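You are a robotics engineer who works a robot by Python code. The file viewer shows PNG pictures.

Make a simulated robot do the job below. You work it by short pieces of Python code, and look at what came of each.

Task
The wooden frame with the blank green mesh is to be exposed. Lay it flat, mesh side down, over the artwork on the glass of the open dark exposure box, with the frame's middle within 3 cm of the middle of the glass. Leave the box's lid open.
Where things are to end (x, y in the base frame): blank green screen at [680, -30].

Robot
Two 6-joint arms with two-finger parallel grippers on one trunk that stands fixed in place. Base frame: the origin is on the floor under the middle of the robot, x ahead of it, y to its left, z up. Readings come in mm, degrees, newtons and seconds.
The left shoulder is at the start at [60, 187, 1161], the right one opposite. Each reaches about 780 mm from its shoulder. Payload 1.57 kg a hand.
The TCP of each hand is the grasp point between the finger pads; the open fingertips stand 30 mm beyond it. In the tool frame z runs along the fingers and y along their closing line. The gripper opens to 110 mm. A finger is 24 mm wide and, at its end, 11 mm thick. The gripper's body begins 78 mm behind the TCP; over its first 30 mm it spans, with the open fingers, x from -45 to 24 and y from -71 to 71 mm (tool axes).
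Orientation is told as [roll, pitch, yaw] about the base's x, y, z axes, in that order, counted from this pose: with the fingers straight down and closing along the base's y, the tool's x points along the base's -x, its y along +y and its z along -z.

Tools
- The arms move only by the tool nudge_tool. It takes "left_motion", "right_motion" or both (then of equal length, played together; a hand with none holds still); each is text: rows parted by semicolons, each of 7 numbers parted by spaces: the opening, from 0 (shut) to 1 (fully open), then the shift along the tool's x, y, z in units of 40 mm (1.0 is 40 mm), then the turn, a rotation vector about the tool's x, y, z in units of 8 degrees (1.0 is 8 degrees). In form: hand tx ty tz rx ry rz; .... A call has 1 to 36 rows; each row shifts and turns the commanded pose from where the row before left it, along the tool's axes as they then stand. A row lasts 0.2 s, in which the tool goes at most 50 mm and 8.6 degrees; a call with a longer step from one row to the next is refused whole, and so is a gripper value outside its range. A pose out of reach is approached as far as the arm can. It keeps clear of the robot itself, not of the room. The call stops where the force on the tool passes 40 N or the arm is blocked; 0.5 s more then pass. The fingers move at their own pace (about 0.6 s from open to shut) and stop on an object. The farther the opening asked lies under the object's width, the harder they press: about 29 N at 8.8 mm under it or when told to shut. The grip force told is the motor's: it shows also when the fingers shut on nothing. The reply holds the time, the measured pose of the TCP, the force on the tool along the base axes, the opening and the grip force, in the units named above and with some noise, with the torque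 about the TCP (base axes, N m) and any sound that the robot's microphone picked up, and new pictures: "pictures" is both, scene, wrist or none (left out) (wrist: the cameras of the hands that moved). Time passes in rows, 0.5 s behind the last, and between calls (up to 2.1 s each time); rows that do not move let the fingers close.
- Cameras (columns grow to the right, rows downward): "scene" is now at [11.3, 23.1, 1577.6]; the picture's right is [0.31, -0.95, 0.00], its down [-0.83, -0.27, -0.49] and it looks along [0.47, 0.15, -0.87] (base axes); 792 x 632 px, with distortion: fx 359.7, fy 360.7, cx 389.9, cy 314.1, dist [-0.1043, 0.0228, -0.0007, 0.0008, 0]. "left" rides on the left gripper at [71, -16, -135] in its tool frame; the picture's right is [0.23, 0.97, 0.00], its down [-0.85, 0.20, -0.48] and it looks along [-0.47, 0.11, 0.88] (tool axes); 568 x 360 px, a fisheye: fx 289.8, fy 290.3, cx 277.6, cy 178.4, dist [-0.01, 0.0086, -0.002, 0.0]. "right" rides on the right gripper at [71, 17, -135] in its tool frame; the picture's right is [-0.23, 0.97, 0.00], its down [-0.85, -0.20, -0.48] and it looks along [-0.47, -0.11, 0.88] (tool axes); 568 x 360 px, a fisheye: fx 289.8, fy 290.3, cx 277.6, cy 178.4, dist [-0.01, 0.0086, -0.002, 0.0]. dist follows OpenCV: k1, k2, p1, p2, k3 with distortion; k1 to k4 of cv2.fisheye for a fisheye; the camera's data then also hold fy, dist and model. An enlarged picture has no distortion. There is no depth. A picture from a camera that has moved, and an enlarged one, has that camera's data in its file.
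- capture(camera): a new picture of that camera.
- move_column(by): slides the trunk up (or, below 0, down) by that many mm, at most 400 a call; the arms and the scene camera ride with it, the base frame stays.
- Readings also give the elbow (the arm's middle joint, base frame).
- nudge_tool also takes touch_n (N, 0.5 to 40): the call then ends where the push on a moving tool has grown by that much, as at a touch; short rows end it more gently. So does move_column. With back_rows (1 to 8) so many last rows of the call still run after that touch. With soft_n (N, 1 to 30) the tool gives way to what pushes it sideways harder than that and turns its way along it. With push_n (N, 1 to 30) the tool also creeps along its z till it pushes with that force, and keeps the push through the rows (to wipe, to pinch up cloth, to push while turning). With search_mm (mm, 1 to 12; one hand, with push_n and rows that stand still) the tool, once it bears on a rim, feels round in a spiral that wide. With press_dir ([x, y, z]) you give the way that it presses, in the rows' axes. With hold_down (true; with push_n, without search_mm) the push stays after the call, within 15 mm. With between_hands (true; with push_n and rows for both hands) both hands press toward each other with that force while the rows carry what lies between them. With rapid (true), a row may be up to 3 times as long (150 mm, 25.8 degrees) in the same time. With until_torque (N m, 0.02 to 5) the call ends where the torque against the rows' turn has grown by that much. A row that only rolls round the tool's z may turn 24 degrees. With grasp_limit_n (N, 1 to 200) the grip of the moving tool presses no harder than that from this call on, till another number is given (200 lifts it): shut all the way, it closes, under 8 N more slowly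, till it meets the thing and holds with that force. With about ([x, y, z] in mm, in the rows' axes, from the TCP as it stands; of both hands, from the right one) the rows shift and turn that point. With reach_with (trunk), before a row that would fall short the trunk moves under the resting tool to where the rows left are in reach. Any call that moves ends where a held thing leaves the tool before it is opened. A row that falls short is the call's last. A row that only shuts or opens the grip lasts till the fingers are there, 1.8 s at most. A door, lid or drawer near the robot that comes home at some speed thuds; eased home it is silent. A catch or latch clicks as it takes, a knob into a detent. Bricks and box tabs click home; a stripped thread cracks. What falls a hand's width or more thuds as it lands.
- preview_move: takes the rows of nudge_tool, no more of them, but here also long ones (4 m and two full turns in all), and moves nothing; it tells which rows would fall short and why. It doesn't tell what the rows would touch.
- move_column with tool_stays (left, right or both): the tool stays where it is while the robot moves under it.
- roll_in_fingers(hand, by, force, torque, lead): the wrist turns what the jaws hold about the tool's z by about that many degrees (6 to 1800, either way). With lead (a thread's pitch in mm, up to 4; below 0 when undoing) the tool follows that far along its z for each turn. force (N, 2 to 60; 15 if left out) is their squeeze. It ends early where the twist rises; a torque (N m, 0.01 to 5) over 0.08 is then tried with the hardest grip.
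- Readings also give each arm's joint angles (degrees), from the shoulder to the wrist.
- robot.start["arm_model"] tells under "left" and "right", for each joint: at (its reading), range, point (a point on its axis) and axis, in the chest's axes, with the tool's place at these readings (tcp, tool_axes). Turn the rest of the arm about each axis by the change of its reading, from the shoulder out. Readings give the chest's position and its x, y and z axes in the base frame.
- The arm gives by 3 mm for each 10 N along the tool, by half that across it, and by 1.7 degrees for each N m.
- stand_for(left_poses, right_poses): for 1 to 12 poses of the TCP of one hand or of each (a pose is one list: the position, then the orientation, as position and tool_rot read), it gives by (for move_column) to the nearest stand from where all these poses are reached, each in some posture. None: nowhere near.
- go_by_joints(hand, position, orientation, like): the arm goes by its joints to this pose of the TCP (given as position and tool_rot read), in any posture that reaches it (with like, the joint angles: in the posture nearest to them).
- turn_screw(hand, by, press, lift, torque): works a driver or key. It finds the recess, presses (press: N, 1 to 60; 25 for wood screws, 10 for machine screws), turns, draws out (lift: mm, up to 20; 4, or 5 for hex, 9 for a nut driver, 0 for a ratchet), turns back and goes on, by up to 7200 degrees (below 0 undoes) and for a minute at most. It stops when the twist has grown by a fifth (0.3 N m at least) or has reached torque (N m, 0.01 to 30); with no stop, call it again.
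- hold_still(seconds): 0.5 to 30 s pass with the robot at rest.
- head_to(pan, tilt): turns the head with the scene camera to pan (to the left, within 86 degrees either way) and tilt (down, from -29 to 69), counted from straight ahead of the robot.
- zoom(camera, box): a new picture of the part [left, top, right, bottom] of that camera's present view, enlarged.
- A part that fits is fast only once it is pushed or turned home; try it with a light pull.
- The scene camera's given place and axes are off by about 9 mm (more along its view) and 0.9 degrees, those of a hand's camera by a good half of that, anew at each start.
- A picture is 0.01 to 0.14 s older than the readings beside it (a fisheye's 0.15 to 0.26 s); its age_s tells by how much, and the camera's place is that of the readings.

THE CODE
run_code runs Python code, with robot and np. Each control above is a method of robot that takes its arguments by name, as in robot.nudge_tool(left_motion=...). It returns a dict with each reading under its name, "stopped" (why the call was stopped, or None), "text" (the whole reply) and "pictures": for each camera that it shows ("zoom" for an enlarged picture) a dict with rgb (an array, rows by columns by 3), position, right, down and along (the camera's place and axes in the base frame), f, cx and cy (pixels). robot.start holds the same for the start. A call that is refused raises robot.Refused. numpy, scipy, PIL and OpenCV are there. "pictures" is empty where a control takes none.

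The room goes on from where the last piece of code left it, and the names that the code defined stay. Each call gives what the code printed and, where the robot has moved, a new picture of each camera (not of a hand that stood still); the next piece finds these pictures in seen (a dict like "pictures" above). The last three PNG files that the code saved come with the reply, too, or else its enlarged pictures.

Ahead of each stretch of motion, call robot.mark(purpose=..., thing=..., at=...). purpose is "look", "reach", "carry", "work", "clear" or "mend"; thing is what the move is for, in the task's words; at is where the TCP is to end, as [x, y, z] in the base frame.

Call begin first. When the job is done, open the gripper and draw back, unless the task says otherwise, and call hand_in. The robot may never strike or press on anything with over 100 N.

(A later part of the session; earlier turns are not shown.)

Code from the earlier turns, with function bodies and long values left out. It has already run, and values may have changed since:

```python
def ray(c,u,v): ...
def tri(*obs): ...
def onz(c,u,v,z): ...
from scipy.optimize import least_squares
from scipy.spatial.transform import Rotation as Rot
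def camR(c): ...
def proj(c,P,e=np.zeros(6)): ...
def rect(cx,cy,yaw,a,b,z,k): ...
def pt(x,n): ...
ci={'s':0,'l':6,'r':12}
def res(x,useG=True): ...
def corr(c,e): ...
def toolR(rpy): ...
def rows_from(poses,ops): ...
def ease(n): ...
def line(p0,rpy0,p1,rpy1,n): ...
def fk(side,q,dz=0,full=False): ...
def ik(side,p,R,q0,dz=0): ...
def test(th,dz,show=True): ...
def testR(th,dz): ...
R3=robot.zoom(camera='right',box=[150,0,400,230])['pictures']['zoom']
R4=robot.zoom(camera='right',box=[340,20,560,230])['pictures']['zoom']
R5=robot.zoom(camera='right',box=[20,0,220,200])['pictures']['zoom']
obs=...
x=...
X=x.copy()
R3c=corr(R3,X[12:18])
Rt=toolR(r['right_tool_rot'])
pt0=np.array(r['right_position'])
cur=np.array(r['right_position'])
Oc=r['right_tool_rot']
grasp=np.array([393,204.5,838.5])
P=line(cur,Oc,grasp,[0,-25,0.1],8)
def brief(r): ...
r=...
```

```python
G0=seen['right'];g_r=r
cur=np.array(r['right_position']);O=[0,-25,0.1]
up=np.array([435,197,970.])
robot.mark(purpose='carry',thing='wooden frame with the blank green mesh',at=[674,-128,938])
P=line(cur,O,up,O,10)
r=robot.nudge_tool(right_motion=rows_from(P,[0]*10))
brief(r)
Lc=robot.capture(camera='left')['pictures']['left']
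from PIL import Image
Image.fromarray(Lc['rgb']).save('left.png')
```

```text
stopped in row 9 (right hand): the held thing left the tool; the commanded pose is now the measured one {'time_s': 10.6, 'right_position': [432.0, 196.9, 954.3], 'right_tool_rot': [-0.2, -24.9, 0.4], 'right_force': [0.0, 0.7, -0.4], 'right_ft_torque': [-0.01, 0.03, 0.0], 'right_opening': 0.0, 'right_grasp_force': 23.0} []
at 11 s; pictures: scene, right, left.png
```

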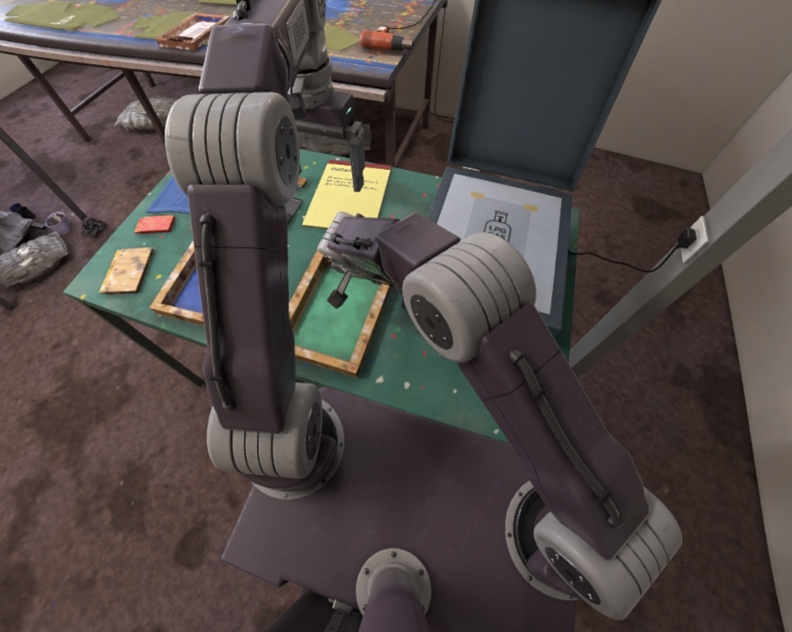

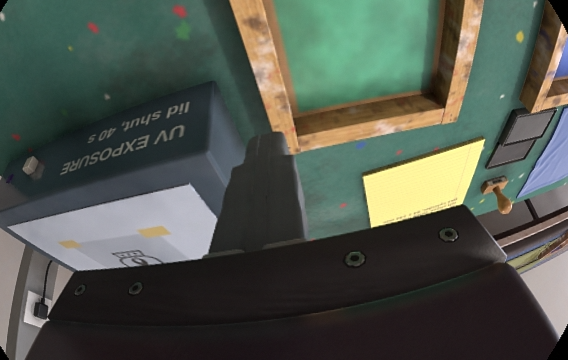

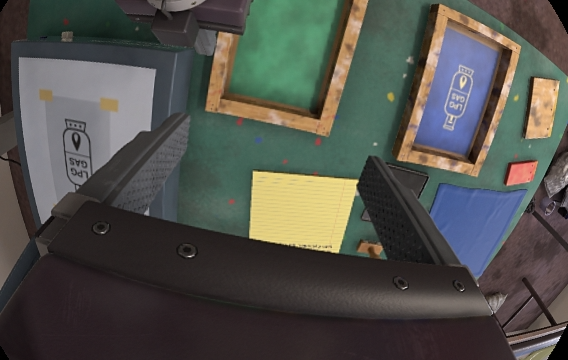

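```python
print(r['text'])
L6=robot.zoom(camera='left',box=[190,0,390,150])['pictures']['zoom']
R6=robot.zoom(camera='right',box=[200,0,500,220])['pictures']['zoom']
S6=robot.zoom(camera='scene',box=[270,230,420,390])['pictures']['zoom']
```

```text
time_s: 10.6
left_position: [478.0, 298.3, 1171.2]
left_tool_rot: [-0.1, 0.1, 0.0]
left_force: [0.7, 0.2, 0.0]
left_ft_torque: [0.01, 0.05, 0.01]
left_opening: 109.9
left_grasp_force: 0.1
left_joint angles: [14.8, 31.8, 0.0, 59.1, 0.0, 89.1, -14.8]
left_elbow: [233.1, 235.3, 1387.0]
right_position: [432.0, 196.9, 954.3]
right_tool_rot: [-0.2, -24.9, 0.4]
right_force: [0.0, 0.7, -0.4]
right_ft_torque: [-0.01, 0.03, 0.0]
right_opening: 0.0
right_grasp_force: 23.0
right_joint angles: [-55.0, 53.3, 0.0, 74.5, -31.2, 41.7, 76.4]
right_elbow: [202.9, 14.6, 1305.2]
right joints allow a turn about the tool's z of: [90.0, -250.0]
trunk travel left (down, up): [-689.0, 301.0]
chest position: [1.6, 1.6, 1159.3]
chest axes: [[1.0, 0.0, -0.0013], [0.0, 1.0, -0.0015], [0.0013, 0.0015, 1.0]]
head pan, tilt: [17.9, 60.5]
stopped in row 9 (right hand): the held thing left the tool; the commanded pose is now the measured one
at 11 s; pictures: 024_zoom.png, 025_zoom.png, 026_zoom.png
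```

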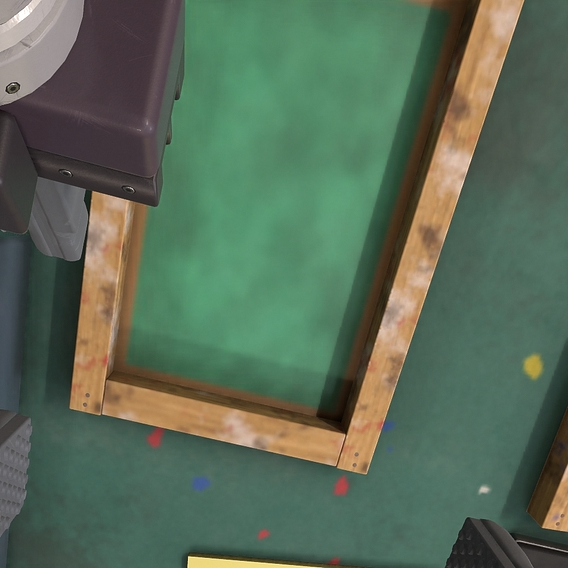

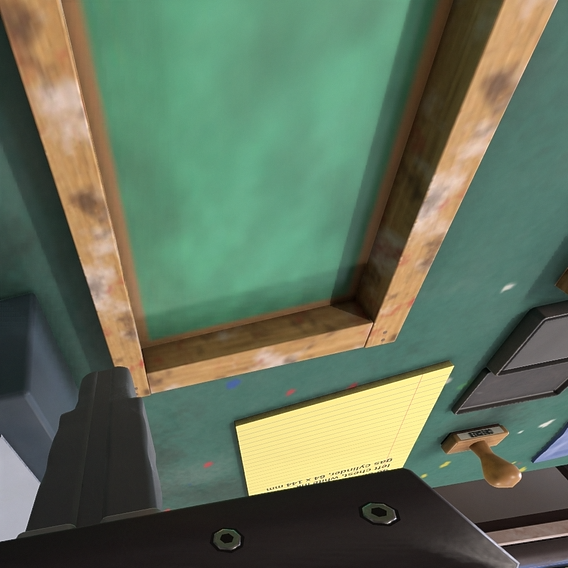

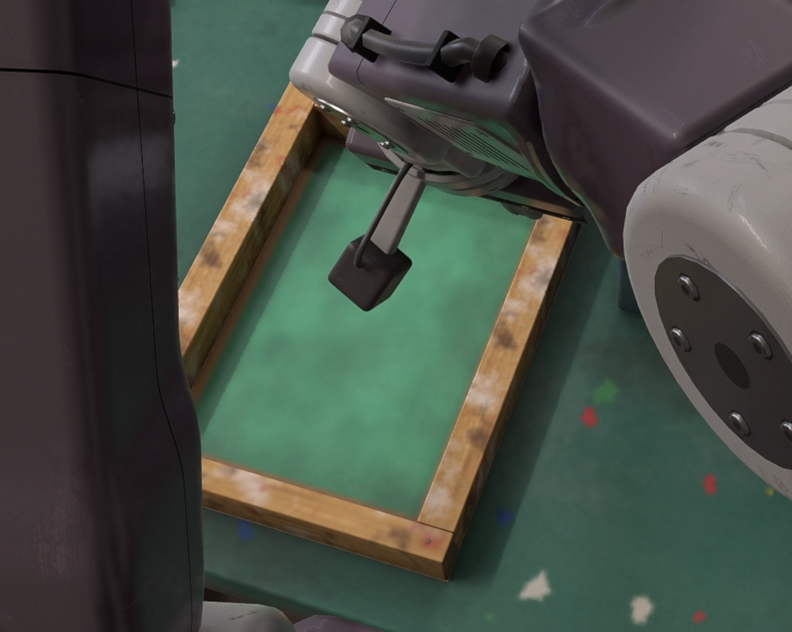

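```python
L6c=corr(L6,X[6:12]);R6c=corr(R6,X[12:18]);S6c=corr(S6,X[:6])
print('fr',tri((L6c,70,409),(R6c,128,399)),onz(L6c,70,409,834))
print('fl',tri((L6c,367,474),(R6c,394,342)),onz(L6c,367,474,834),onz(R6c,394,342,834))
print('fr inner',tri((L6c,106,379),(R6c,143,371)),'fl inner',tri((L6c,345,433),(R6c,373,321)))
print('nr',onz(S6c,445,563,834))
for uv in [(523,0),(481,0),(92,195),(128,203)]:print(uv,onz(L6c,*uv,834))
for uv in [(0,20),(63,0),(557,0),(512,0)]:print(uv,onz(R6c,*uv,834))
G0c=corr(G0,X[12:18])
for z in (828,834):
    print(z,[onz(G0c,*uv,z) for uv in [(170,0),(243,0),(233,143),(281,143)]])
im=Image.fromarray(G0['rgb']).crop((150,60,400,280)).resize((1000,880),Image.LANCZOS);im.save('g0.png')
print(g_r['text'])
```

```text
fr (array([557. , 191.2, 831.3]), [1.4, 1.4]) [556.4 190.2 834. ]
fl (array([554.6, 407.6, 831.8]), [0.6, 0.6]) [553.5 407.5 834. ] [552.4 405.2 834. ]
fr inner (array([531.9, 210.5, 827. ]), [0.4, 0.4]) fl inner (array([528.6, 383.5, 830.7]), [0.3, 0.3])
nr [253.3 185.5 834. ]
(523, 0) [275.3 404.2 834. ]
(481, 0) [280.6 382.  834. ]
(92, 195) [422.4 188.3 834. ]
(128, 203) [421.5 210.2 834. ]
(0, 20) [329.1 187.  834. ]
(63, 0) [329.3 211.5 834. ]
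(557, 0) [371.  403.9 834. ]
(512, 0) [366.9 385.  834. ]
828 [array([298.5, 188.7, 828. ]), array([306.9, 212.3, 828. ]), array([373.1, 187.9, 828. ]), array([380.5, 210.4, 828. ])]
834 [array([297.2, 190.6, 834. ]), array([305.1, 212.8, 834. ]), array([367.3, 189.9, 834. ]), array([374.2, 211.1, 834. ])]
time_s: 8.5
left_position: [477.9, 298.2, 1171.4]
left_tool_rot: [-0.1, 0.1, 0.0]
left_force: [0.7, -0.1, -0.2]
left_mean force: [-0.01, 0.38, -0.23]
left_ft_torque: [0.01, -0.02, -0.05]
left_opening: 109.9
left_grasp_force: 0.2
left_joint angles: [14.7, 31.8, 0.0, 59.1, 0.0, 89.2, -14.7]
left_elbow: [233.1, 235.3, 1387.0]
right_position: [393.2, 201.9, 837.7]
right_tool_rot: [0.0, -24.9, 0.1]
right_force: [0.3, 1.4, -0.4]
right_mean force: [0.15, 0.51, 0.22]
right_ft_torque: [-0.25, -0.09, -0.12]
right_opening: 22.2
right_grasp_force: 28.3
right_joint angles: [-59.3, 67.0, 0.0, 76.7, -45.0, 30.8, 97.3]
right_elbow: [199.2, 51.1, 1238.7]
right joints allow a turn about the tool's z of: [70.0, -270.0]
trunk travel left (down, up): [-689.0, 301.0]
chest position: [1.4, 1.7, 1159.3]
chest axes: [[1.0, 0.0, -0.0011], [0.0, 1.0, -0.0015], [0.0011, 0.0015, 1.0]]
head pan, tilt: [17.9, 60.5]
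at 11 s; pictures: g0.png
```

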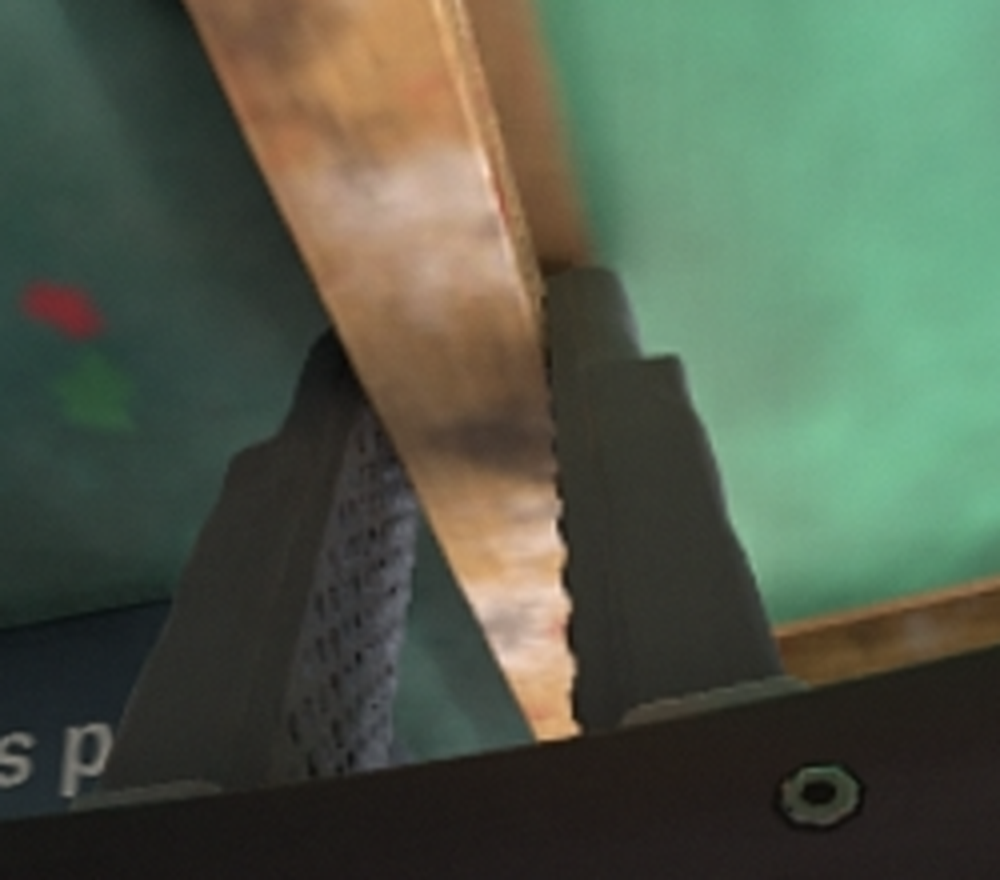

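```python
dens=lambda Q:np.vstack([np.linspace(u,v,12) for u,v in zip(Q[:-1],Q[1:])])
def both(PL,PR,dzs,qL,qR):
    for i,((pl,Rl),(pr,Rr),dz) in enumerate(zip(PL,PR,dzs)):
        qL,e1=ik('left',pl,Rl,qL,dz);qR,e2=ik('right',pr,Rr,qR,dz)
        a,_,A=fk('left',qL,dz,True);b,_,B=fk('right',qR,dz,True)
        d=np.linalg.norm(dens(np.vstack([A,a]))[:,None]-dens(np.vstack([B,b]))[None],axis=2).min()
        print(i,pl.round(0),qL.round(0),round(e1,1),'|',qR.round(0),round(e2,1),'gap',round(d))
    return qL,qR
OL=[0,-28,0.75];OR=[0,-25,0.75];DZ=-85
gL=np.array([395.5,395.5,835.5]);gR=np.array([399,200.5,835.5])
h=np.array([0,0,90.])
PL=line(r['left_position'],r['left_tool_rot'],gL+h,OL,14);PR=line(r['right_position'],r['right_tool_rot'],gR+h,OR,14)
qL,qR=both(PL,PR,[-2]*99,r['left_joint angles'],r['right_joint angles'])
print(robot.preview_move(left_motion=rows_from(PL,[.55]*99),right_motion=rows_from(PR,[.55]*99))['text'])
D=[np.array(v,float) for v in [(0,0,0),(0,0,70),(10,0,135)]]+[np.array([10,0,135.])+s*np.array([266,-327,0]) for s in np.linspace(.1,1,10)]+[np.array([276,-327,100.])]
both([(gL+d,toolR(OL)) for d in D],[(gR+d,toolR(OR)) for d in D],[DZ-2]*99,qL,qR);
```

```text
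0 [ 478.  298. 1171.] [ 15.  33.   0.  58.   0.  90. -15.] 0.0 | [-55.  54.   0.  74. -31.  42.  76.] 0.0 gap 154
1 [ 477.  300. 1168.] [ 15.  32.   0.  60.   0.  88. -15.] 0.0 | [-55.  54.   0.  74. -31.  42.  76.] 0.0 gap 156
2 [ 473.  304. 1158.] [ 16.  30.   0.  66.   0.  83. -16.] 0.0 | [-55.  54.   0.  74. -31.  41.  77.] 0.0 gap 160
3 [ 468.  310. 1142.] [ 17.  27.   0.  73.   1.  76. -17.] 0.0 | [-55.  54.   0.  75. -32.  41.  77.] 0.0 gap 162
4 [ 462.  318. 1122.] [ 19.  25.   0.  82.   2.  68. -19.] 0.0 | [-56.  54.   0.  75. -32.  41.  78.] 0.0 gap 160
5 [ 454.  327. 1100.] [ 21.  23.   0.  91.   3.  59. -22.] 0.0 | [-56.  54.   0.  76. -33.  40.  79.] 0.0 gap 159
6 [ 446.  337. 1074.] [ 24.  22.   0.  99.   6.  49. -27.] 0.0 | [-56.  54.   0.  77. -33.  40.  80.] 0.0 gap 160
7 [ 437.  347. 1048.] [ 26.  22.   0. 106.  10.  40. -33.] 0.0 | [-57.  54.   0.  78. -34.  39.  81.] 0.0 gap 162
8 [ 428.  357. 1022.] [ 30.  23.   0. 113.  16.  31. -42.] 0.0 | [-57.  54.   0.  78. -34.  39.  82.] 0.0 gap 166
9 [420. 367. 997.] [ 33.  25.   0. 118.  28.  23. -56.] 0.0 | [-57.  54.   0.  79. -35.  38.  83.] 0.0 gap 172
10 [412. 376. 974.] [ 36.  28.   0. 121.  47.  18. -78.] 0.0 | [-58.  54.   0.  80. -35.  38.  84.] 0.0 gap 178
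11 [405. 384. 955.] [  39.   31.    0.  124.   71.   16. -105.] 0.0 | [-58.  54.   0.  80. -36.  37.  85.] 0.0 gap 179
12 [400. 390. 939.] [  41.   34.    0.  125.   90.   17. -127.] 0.0 | [-58.  54.   0.  80. -36.  37.  85.] 0.0 gap 178
13 [397. 394. 929.] [  42.   36.    0.  126.  100.   18. -138.] 0.0 | [-58.  54.   0.  81. -36.  37.  86.] 0.0 gap 179
14 [396. 396. 926.] [  43.   36.    0.  126.  103.   19. -142.] 0.0 | [-58.  54.   0.  81. -37.  37.  86.] 0.0 gap 179
every row is in reach
0 [396. 396. 836.] [  43.   37.    0.  126.  105.   19. -145.] 0.0 | [-58.  55.   0.  81. -37.  36.  86.] 0.0 gap 179
1 [396. 396. 906.] [  43.   24.    0.  126.   66.   20. -104.] 0.0 | [-58.  47.   0.  80. -31.  44.  78.] 0.0 gap 179
2 [406. 396. 970.] [ 42.  16.   0. 120.  40.  29. -74.] 0.0 | [-57.  42.   0.  73. -26.  54.  70.] 0.0 gap 175
3 [432. 363. 970.] [ 34.  16.   0. 119.  37.  25. -64.] 0.0 | [-52.  39.   0.  77. -26.  50.  66.] 0.0 gap 182
4 [459. 330. 970.] [ 26.  17.   0. 118.  32.  23. -52.] 0.0 | [-47.  38.   0.  80. -25.  47.  61.] 0.0 gap 187
5 [485. 297. 970.] [ 19.  19.   0. 115.  24.  21. -39.] 0.0 | [-41.  37.   0.  82. -23.  44.  55.] 0.0 gap 191
6 [512. 265. 970.] [ 13.  22.   0. 110.  15.  21. -25.] 0.0 | [-36.  37.   0.  82. -21.  42.  48.] 0.0 gap 194
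7 [538. 232. 970.] [  7.  25.   0. 104.   7.  23. -12.] 0.0 | [-30.  38.   0.  80. -18.  41.  41.] 0.0 gap 195
8 [565. 199. 970.] [ 1. 29.  0. 97.  1. 26. -1.] 0.0 | [-25.  40.   0.  77. -15.  42.  34.] 0.0 gap 195
9 [592. 167. 970.] [-3. 34.  0. 88. -4. 30.  7.] 0.0 | [-20.  42.   0.  72. -12.  43.  26.] 0.0 gap 195
10 [618. 134. 970.] [-7. 40.  0. 77. -6. 35. 12.] 0.0 | [-15.  46.   0.  65.  -8.  45.  19.] 0.0 gap 195
11 [645. 101. 970.] [-11.  47.   0.  64.  -8.  42.  16.] 0.0 | [-11.  51.   0.  55.  -5.  50.  13.] 0.0 gap 195
12 [672.  68. 970.] [-14.  58.   0.  43.  -9.  52.  18.] 0.0 | [-7. 59.  0. 39. -3. 57.  7.] 0.0 gap 195
13 [672.  68. 936.] [-14.  59.   0.  48.  -9.  46.  19.] 0.0 | [-7. 60.  0. 44. -3. 50.  7.] 0.0 gap 195
at 11 s; pictures: scene
```

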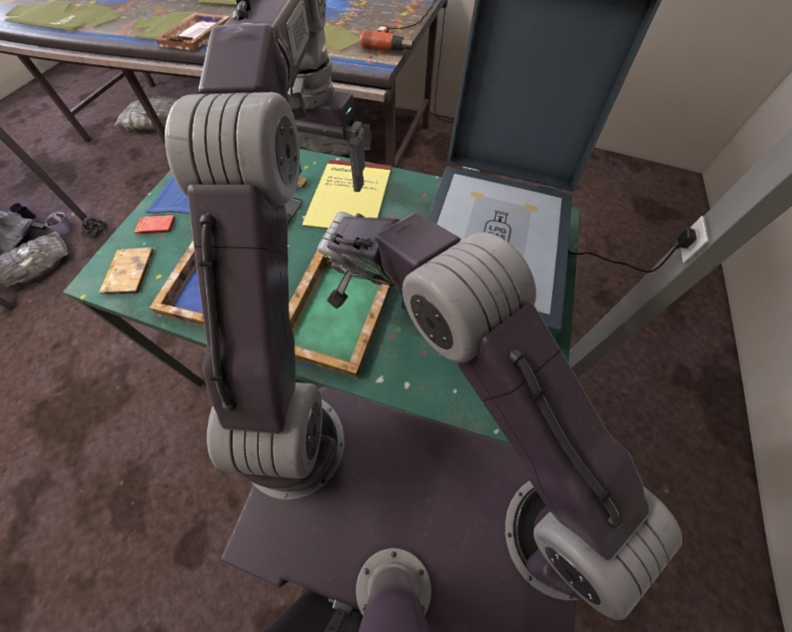

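```python
def brief(r):
    print('stopped:',r['stopped'],'t',r['time_s'],[l for l in r['text'].split('\n') if 'sound' in l or 'heard' in l or 'thud' in l])
    for s in('left','right'): print(s,{k:r.get(s+'_'+k) for k in ['position','tool_rot','force','mean force','ft_torque','opening','grasp_force']})
robot.mark(purpose='mend',thing='wooden frame with the blank green mesh',at=gR.tolist())
n=17
PL=line(r['left_position'],r['left_tool_rot'],gL+h,OL,n);PR=line(r['right_position'],r['right_tool_rot'],gR+h,OR,n)
y0=PL[0][0][1];y1=PL[-1][0][1]
for (p,R),s in zip(PL,ease(n)): p[1]=y0+(y1-y0)*(1-(1-s)**1.6)
e=ease(n)[1:]
r=robot.nudge_tool(left_motion=rows_from(PL,1-.45*e),right_motion=rows_from(PR,np.minimum(.55,.14*np.arange(1,n+1))))
brief(r)
```

```text
stopped: None t 15.0 []
left {'position': [394.6, 396.8, 926.6], 'tool_rot': [0.1, -27.7, 0.7], 'force': [-0.8, 0.7, 0.3], 'mean force': None, 'ft_torque': [-0.01, 0.0, -0.03], 'opening': 62.1, 'grasp_force': 0.0}
right {'position': [398.8, 201.6, 928.0], 'tool_rot': [-0.2, -24.8, 0.6], 'force': [-0.2, -0.4, 0.1], 'mean force': None, 'ft_torque': [-0.03, 0.01, -0.01], 'opening': 60.7, 'grasp_force': 0.1}
at 15 s; pictures: scene, right, left
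```

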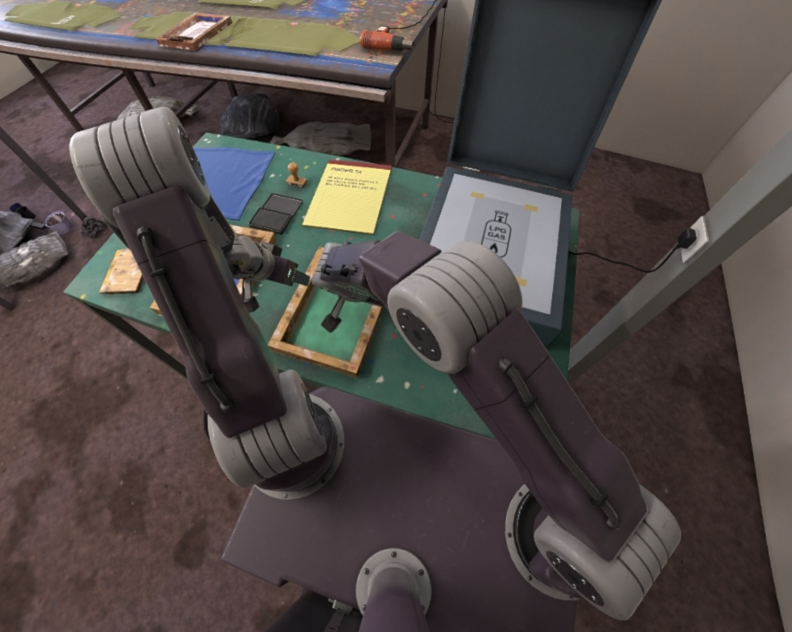

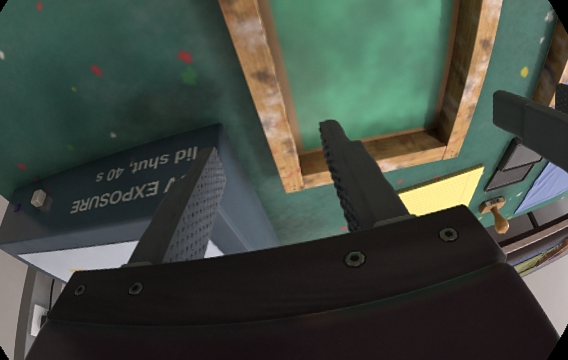

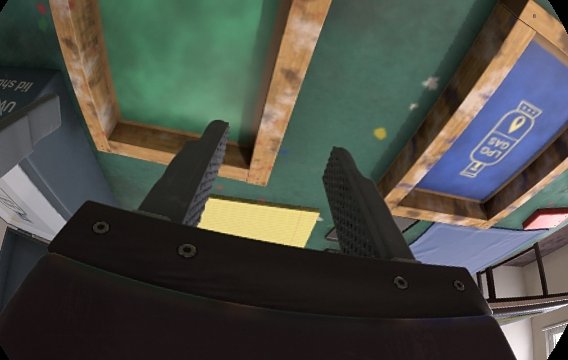

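```python
L7=robot.zoom(camera='left',box=[80,0,370,210])['pictures']['zoom']
R7=robot.zoom(camera='right',box=[190,0,480,210])['pictures']['zoom']
S7=robot.zoom(camera='scene',box=[250,230,420,390])['pictures']['zoom']
```

```text
at 15 s; pictures: 031_zoom.png, 032_zoom.png, 033_zoom.png
```

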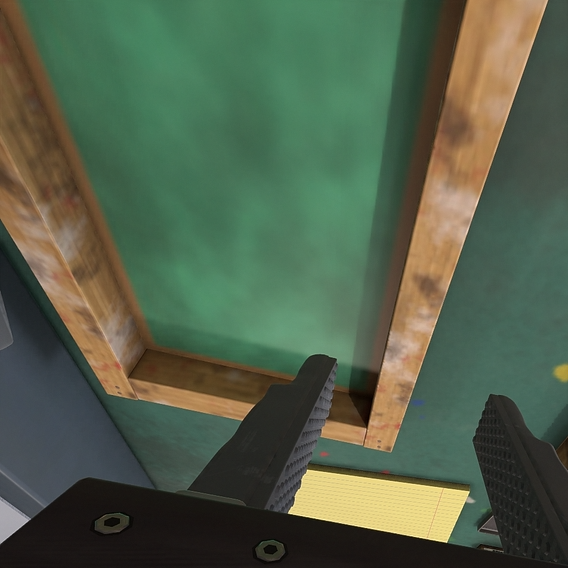

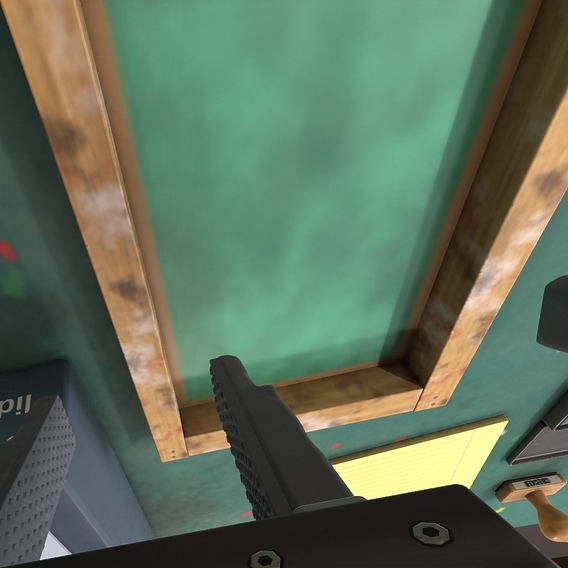

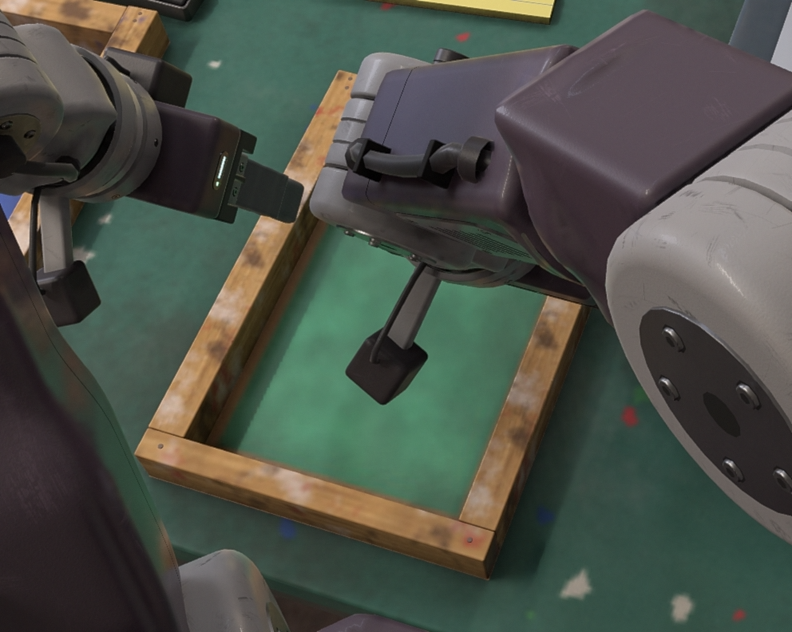

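```python
obs2=[('fr','l',L6,70,409),('fl','l',L6,367,474),('fl','r',R6,394,342),('nr','s',S6,445,563),
('fr','l',L7,108,394),('fl','l',L7,391,452),('fr','r',R7,162,462),('fl','r',R7,445,405),('nr','s',S7,485,562),('nl','s',S7,135,454),('fl','s',S7,338,71)]
def res2(x):
    a=list(res(x[:-3],False))
    for n,k,c,u,v in obs2: a+=list((proj(c,rect(*x[-3:],*x[22:25],n),x[ci[k]:ci[k]+6])-[u,v])/1.5)
    return np.array(a)
s=least_squares(res2,np.r_[X,403,297,.7]);x=s.x
print(x[:18],'\ntable',x[18],'frame',x[19:25],'glass',x[25:31],'new',x[-3:],np.abs(s.fun).max())
X2=x.copy();zt=x[24]
L7c=corr(L7,x[6:12]);R7c=corr(R7,x[12:18])
print('left bar',[onz(L7c,*uv,zt) for uv in [(547,0),(467,0),(391,452),(363,446)]])
print('right bar',[onz(R7c,*uv,zt) for uv in [(0,10),(75,0),(162,462),(188,457)]])
print('mesh corners',tri((L7c,147,348),(R7c,180,408)),tri((L7c,372,399),(R7c,402,361)))
```

```text
[-2.51 -4.7   6.6   0.17 -0.26  0.05 -2.75  0.63  2.28  0.27  0.13 -0.16  1.19 -0.98  7.54 -0.07 -0.19  0.3 ] 
table 800.8527563846355 frame [400.48 299.15   0.06 303.25 217.41 831.05] glass [676.52 -33.85  -0.07 379.98 299.74 901.83] new [404.92 295.73   0.53] 1.8854741485135758
left bar [array([294.4, 403.6, 831. ]), array([299.9, 380.8, 831. ]), array([554. , 405.2, 831. ]), array([553.8, 382.3, 831. ])]
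right bar [array([297.5, 186.4, 831. ]), array([300.4, 209.3, 831. ]), array([556.3, 189.7, 831. ]), array([556.5, 210.8, 831. ])]
mesh corners (array([528.7, 212.4, 802.5]), [0.4, 0.4]) (array([531.3, 381.5, 800.3]), [0.0, 0.0])
at 15 s; pictures: none, as the robot has not moved
```

```python
def tipmid(c,side,uvs):
    Rt=toolR(r[side+'_tool_rot']);p=np.array(r[side+'_position']);out=[]
    for uv in uvs:
        o,d=ray(c,*uv);o=Rt.T@(o-p);d=Rt.T@d;out.append(o+d*(30-o[2])/d[2])
    return np.array(out)
print(tipmid(L7c,'left',[(336,358),(491,395)]),tipmid(R7c,'right',[(60,397),(210,361)]))
robot.mark(purpose='reach',thing='wooden frame with the blank green mesh',at=gR.tolist())
r=robot.move_column(by=-75)
brief(r)
```

```text
[[ 13.81 -35.58  30.  ]
 [ 12.91  29.71  30.  ]] [[ 13.48 -33.61  30.  ]
 [ 14.17  28.96  30.  ]]
stopped: None t 16.5 []
left {'position': [392.6, 395.1, 852.9], 'tool_rot': [0.1, -27.7, 0.8], 'force': [0.5, 0.0, 0.5], 'mean force': None, 'ft_torque': [0.02, 0.05, -0.03], 'opening': 62.1, 'grasp_force': 0.1}
right {'position': [398.2, 201.1, 854.4], 'tool_rot': [-0.2, -24.8, 0.6], 'force': [0.5, -0.4, -0.7], 'mean force': None, 'ft_torque': [-0.01, -0.01, -0.03], 'opening': 60.7, 'grasp_force': 0.0}
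at 17 s; pictures: scene, right, left
```

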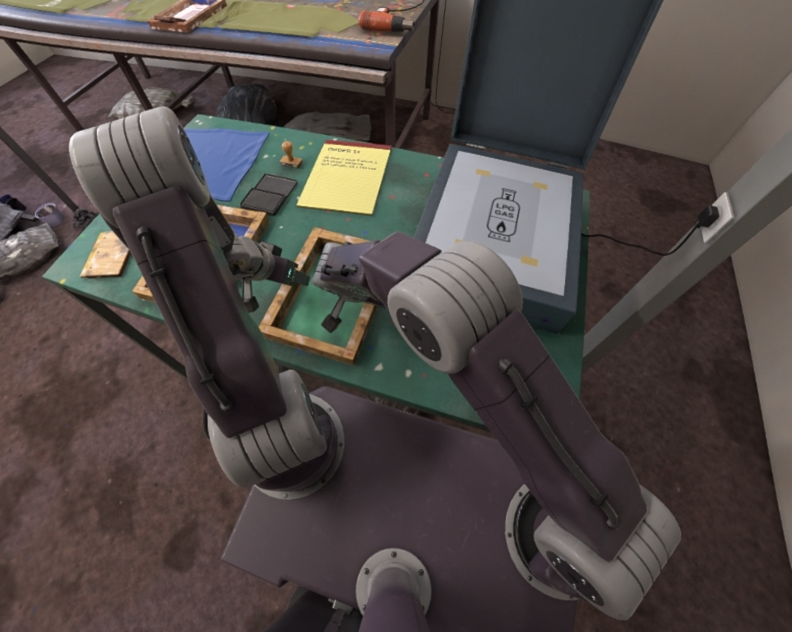

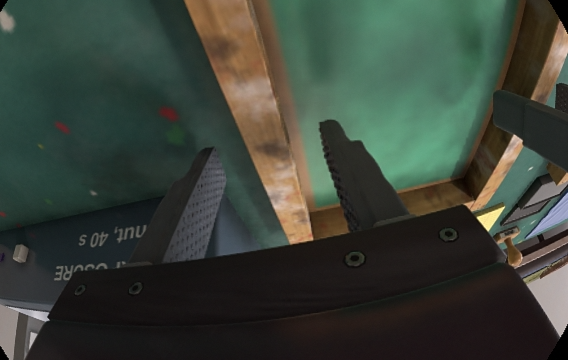

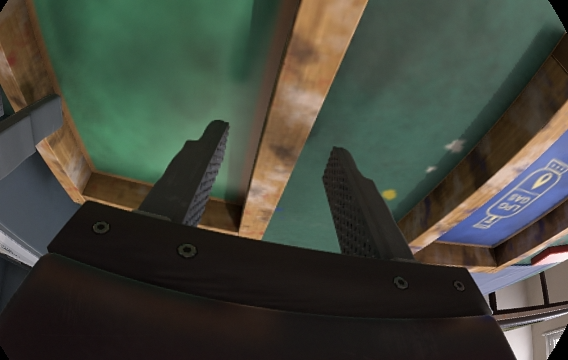

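```python
R8=robot.zoom(camera='right',box=[450,50,568,200])['pictures']['zoom']
L8=robot.zoom(camera='left',box=[0,50,118,210])['pictures']['zoom']
S8=robot.zoom(camera='scene',box=[270,245,330,305])['pictures']['zoom']
```

```text
at 17 s; pictures: 036_zoom.png, 037_zoom.png, 038_zoom.png
```

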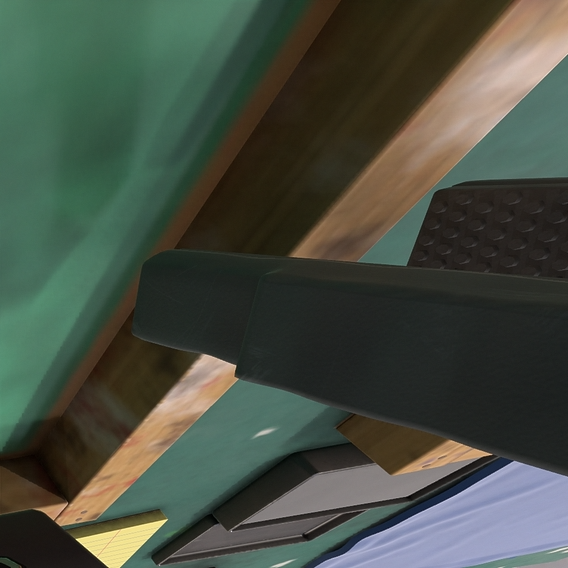

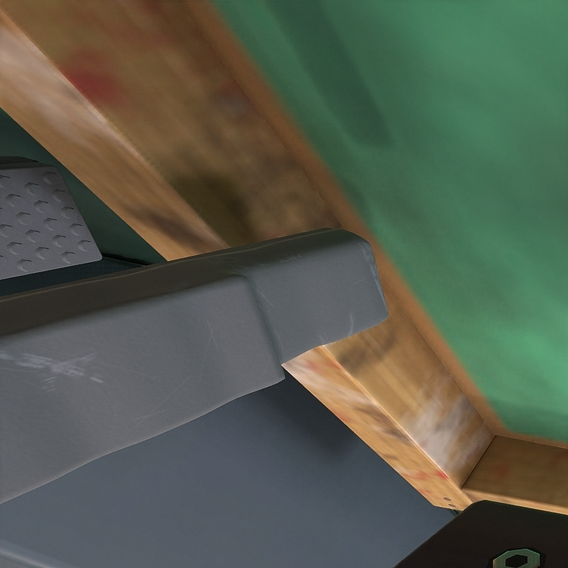

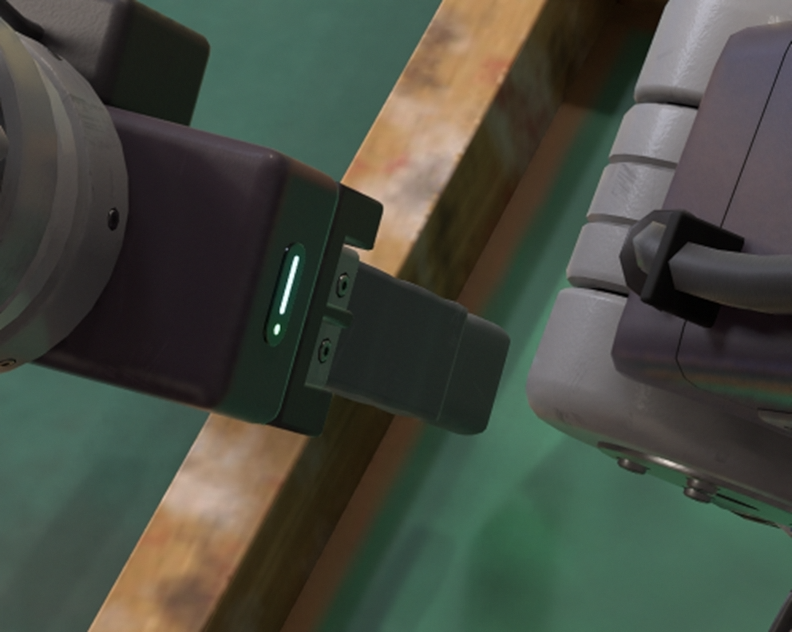

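```python
R8c=corr(R8,X2[12:18]);L8c=corr(L8,X2[6:12])
def ontool(c,side,uv,y):
    Rt=toolR(r[side+'_tool_rot']);p=np.array(r[side+'_position'])
    o,d=ray(c,*uv);o=Rt.T@(o-p);d=Rt.T@d;q=o+d*(y-o[1])/d[1];return q.round(1),(p+Rt@q).round(1)
def ony(c,uv,y):
    o,d=ray(c,*uv);return (o+d*(y-o[1])/d[1]).round(1)
print('left finger',ontool(R8c,'left',(143,264),-41),ontool(R8c,'left',(132,332),-41),ontool(R8c,'left',(435,191),31))
print('left bar inner top/bottom',ony(R8c,(290,255),381.7),ony(R8c,(175,249),381.7))
print('right finger',ontool(L8c,'right',(370,241),40.5),ontool(L8c,'right',(388,316),40.5),ontool(L8c,'right',(55,167),-30.3),ontool(L8c,'right',(102,258),-30.3))
print('right bar inner top/bottom',ony(L8c,(228,247),210),ony(L8c,(342,226),210))
```

```text
left finger (array([ 10.7, -41. ,  32.6]), array([398.9, 354.2, 818.9])) (array([ -9.9, -41. ,  32.6]), array([417.1, 354.5, 828.6])) (array([13. , 31. , 30.7]), array([394.9, 426.2, 819.7]))
left bar inner top/bottom [395.4 381.7 831.4] [411.9 381.7 801.6]
right finger (array([14.8, 40.5, 26.6]), array([395.5, 241.5, 823.9])) (array([-5.7, 40.5, 26.3]), array([414. , 241.7, 832.8])) (array([ 15.8, -30.3,  26.2]), array([395.1, 170.7, 824.1])) (array([ -6.6, -30.3,  26.6]), array([415.6, 170.9, 833.1]))
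right bar inner top/bottom [401.1 210.  831.8] [415.6 210.  802.1]
at 17 s; pictures: none, as the robot has not moved
```

```python
gL=np.array([398,395.5,836.]);gR=np.array([400,201,835.7])
def two(dL,dR,n,op,**kw):
    a=np.array(r['left_position']);b=np.array(r['right_position'])
    return robot.nudge_tool(left_motion=rows_from(line(a,OL,a+dL,OL,n),[op]*n),right_motion=rows_from(line(b,OR,b+dR,OR,n),[op]*n),**kw)
OL=[0.1,-27.8,0.75];OR=[-0.2,-24.9,0.6]
r=two(gL-r['left_position'],gR-r['right_position'],5,.55,touch_n=3)
brief(r)
if r['stopped'] is None:
    r=robot.nudge_tool(left_motion='0 0 0 0 0 0 0',right_motion='0 0 0 0 0 0 0')
    brief(r)
```

```text
stopped: None t 18.0 []
left {'position': [400.1, 397.0, 835.5], 'tool_rot': [0.2, -28.2, 0.8], 'force': [0.4, 0.0, 0.4], 'mean force': None, 'ft_torque': [0.04, -0.02, -0.01], 'opening': 62.1, 'grasp_force': 0.0}
right {'position': [399.4, 201.3, 833.9], 'tool_rot': [-0.2, -24.8, 0.6], 'force': [-0.8, -0.7, 0.0], 'mean force': None, 'ft_torque': [0.03, -0.04, 0.0], 'opening': 60.7, 'grasp_force': 0.5}
stopped: None t 19.0 []
left {'position': [399.8, 397.3, 835.6], 'tool_rot': [-0.1, -27.9, 0.5], 'force': [-1.2, -1.0, 0.7], 'mean force': [-0.75, 0.18, 0.43], 'ft_torque': [-0.03, 0.12, -0.01], 'opening': 23.1, 'grasp_force': 29.3}
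right {'position': [399.3, 201.2, 834.2], 'tool_rot': [-0.2, -24.9, 0.5], 'force': [1.6, 1.0, 1.0], 'mean force': [0.35, -0.1, 0.39], 'ft_torque': [-0.15, 0.06, -0.16], 'opening': 22.3, 'grasp_force': 28.5}
at 19 s; pictures: scene, right, left
```

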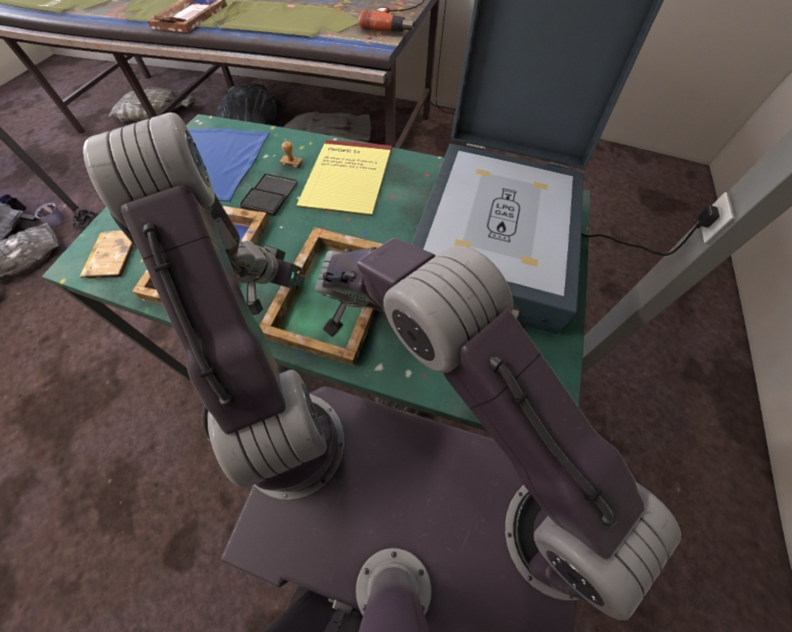

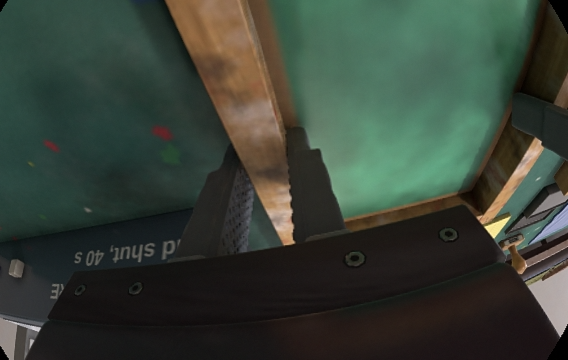

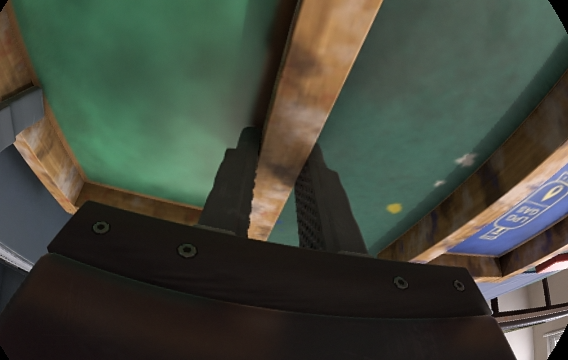

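```python
GR=seen['right'];GL=seen['left'];g2=r
OL=[0.0,-27.95,0.6];OR=[-0.2,-24.9,0.55]
robot.mark(purpose='carry',thing='wooden frame with the blank green mesh',at=[674,-129,936])
d=np.array([0,0,15.])
r=two(d,d,5,0)
brief(r)
def cmp():
    im=np.vstack([np.hstack([GL['rgb'],GR['rgb']]),np.hstack([robot.capture(camera='left')['pictures']['left']['rgb'],robot.capture(camera='right')['pictures']['right']['rgb']])])
    Image.fromarray(im).save('cmp.png')
```

```text
stopped: None t 20.3 []
left {'position': [399.7, 397.6, 850.1], 'tool_rot': [0.3, -27.8, 0.8], 'force': [0.1, 2.2, -3.4], 'mean force': None, 'ft_torque': [0.22, -0.07, 0.06], 'opening': 23.1, 'grasp_force': 28.3}
right {'position': [401.4, 201.6, 848.3], 'tool_rot': [0.2, -24.9, 0.7], 'force': [0.2, -2.2, 0.1], 'mean force': None, 'ft_torque': [0.12, 0.18, -0.05], 'opening': 22.3, 'grasp_force': 29.3}
at 20 s; pictures: scene, right, left
```

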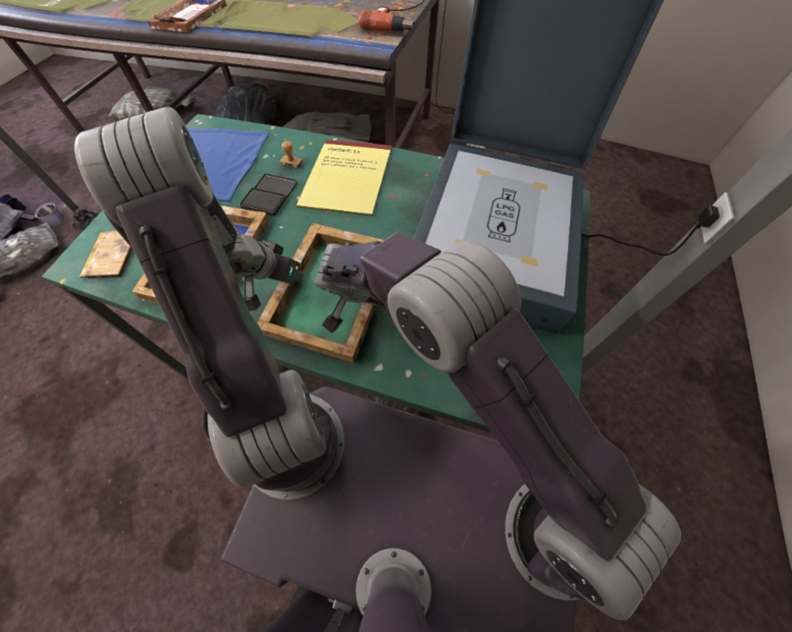

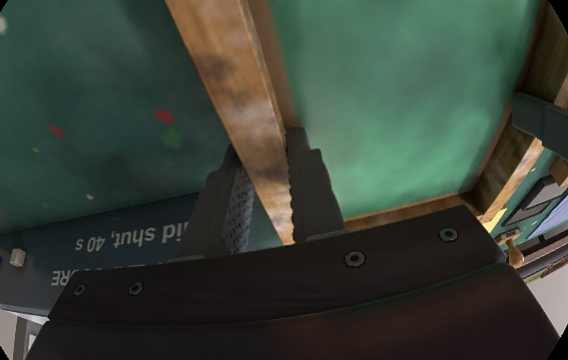

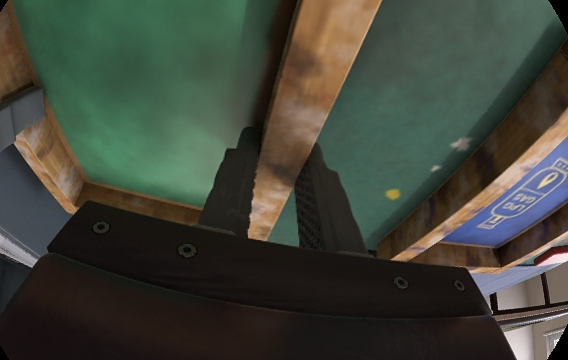

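```python
def rigid(offs,yaws):
    a=np.array(r['left_position']);b=np.array(r['right_position']);c=(a+b)/2;out=[]
    for p,O_ in((a,OL),(b,OR)):
        P=[]
        for d,y in zip(offs,yaws):
            Rz=Rot.from_euler('z',y,degrees=True).as_matrix();P.append((c+d+Rz@(p-c),Rz@toolR(O_)))
        out.append(P)
    return out
sm=lambda t:(lambda u:u*u*(3-2*u))(np.clip(t,0,1))
OL=[0.1,-27.95,0.7];OR=[-0.1,-24.9,0.6]
N=32;k=np.arange(N+1)
sz=sm(k/13);sh=sm((k-9)/23)
offs=np.c_[273*sh,-329.6*sh,122*sz]
PL,PR=rigid(offs,-0.6*sh)
ml,mr=rows_from(PL,[0]*N),rows_from(PR,[0]*N)
pv=robot.preview_move(left_motion=ml,right_motion=mr)['text'];print(pv)
if 'every row is in reach' in pv:
    r=robot.nudge_tool(left_motion=ml,right_motion=mr);brief(r)
```

```text
every row is in reach
stopped: None t 27.2 []
left {'position': [674.6, 66.6, 971.7], 'tool_rot': [0.0, -27.5, 0.3], 'force': [-0.3, 0.0, -1.5], 'mean force': None, 'ft_torque': [-0.08, 0.22, -0.06], 'opening': 23.1, 'grasp_force': 29.4}
right {'position': [674.9, -129.4, 971.4], 'tool_rot': [0.0, -25.0, 0.3], 'force': [0.3, -0.7, -2.1], 'mean force': None, 'ft_torque': [-0.02, -0.18, 0.02], 'opening': 22.3, 'grasp_force': 28.9}
at 27 s; pictures: scene, right, left
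```

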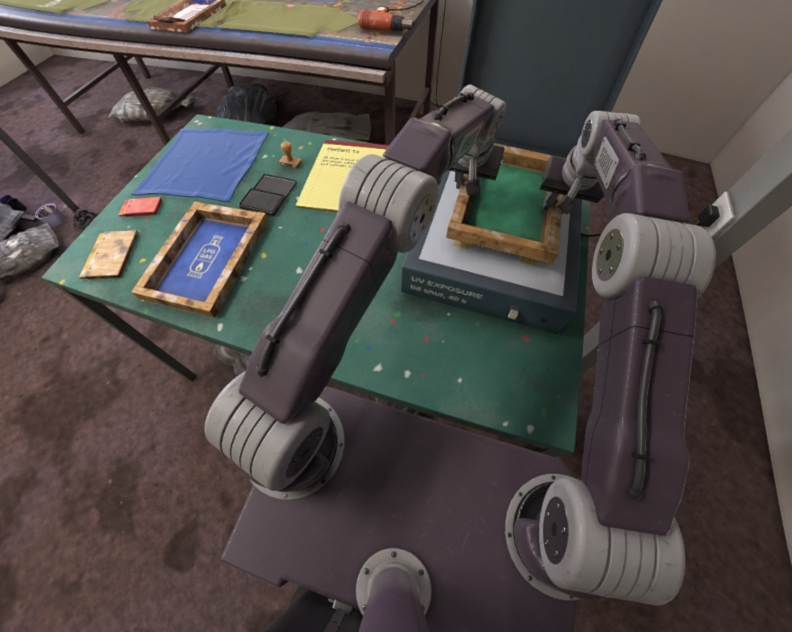

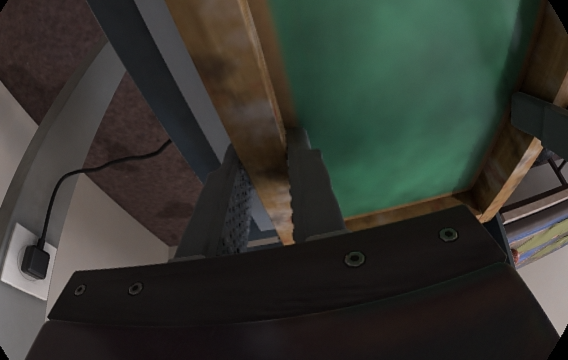

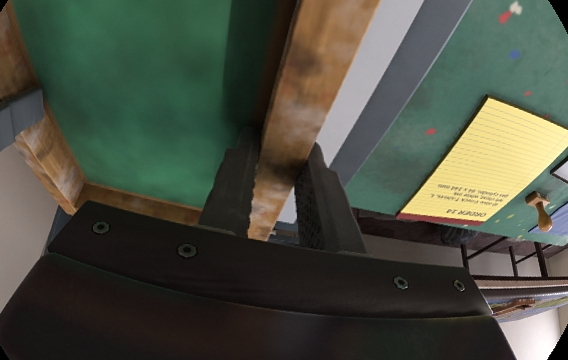

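```python
OL=[0,-27.7,0.2];OR=[0,-24.95,0.2]
d=np.array([0,0,-40.])
r=two(d,d,12,0,touch_n=3)
brief(r)
S9=robot.zoom(camera='scene',box=[400,130,610,330])['pictures']['zoom']
```

```text
stopped: stopped in row 11 (left hand): the force on the tool changed by as much as was asked; the commanded pose now lies on the row's line, as far along as the tool got t 29.9 []
left {'position': [674.0, 65.7, 937.5], 'tool_rot': [-0.2, -27.8, 0.3], 'force': [0.9, 0.1, -2.0], 'mean force': None, 'ft_torque': [-0.02, -0.09, -0.03], 'opening': 23.1, 'grasp_force': 28.7}
right {'position': [674.5, -128.9, 936.6], 'tool_rot': [0.0, -24.7, 0.3], 'force': [-0.1, -0.4, -0.6], 'mean force': None, 'ft_torque': [0.14, 0.12, 0.2], 'opening': 22.3, 'grasp_force': 29.1}
at 30 s; pictures: scene, right, left, 048_zoom.png
```

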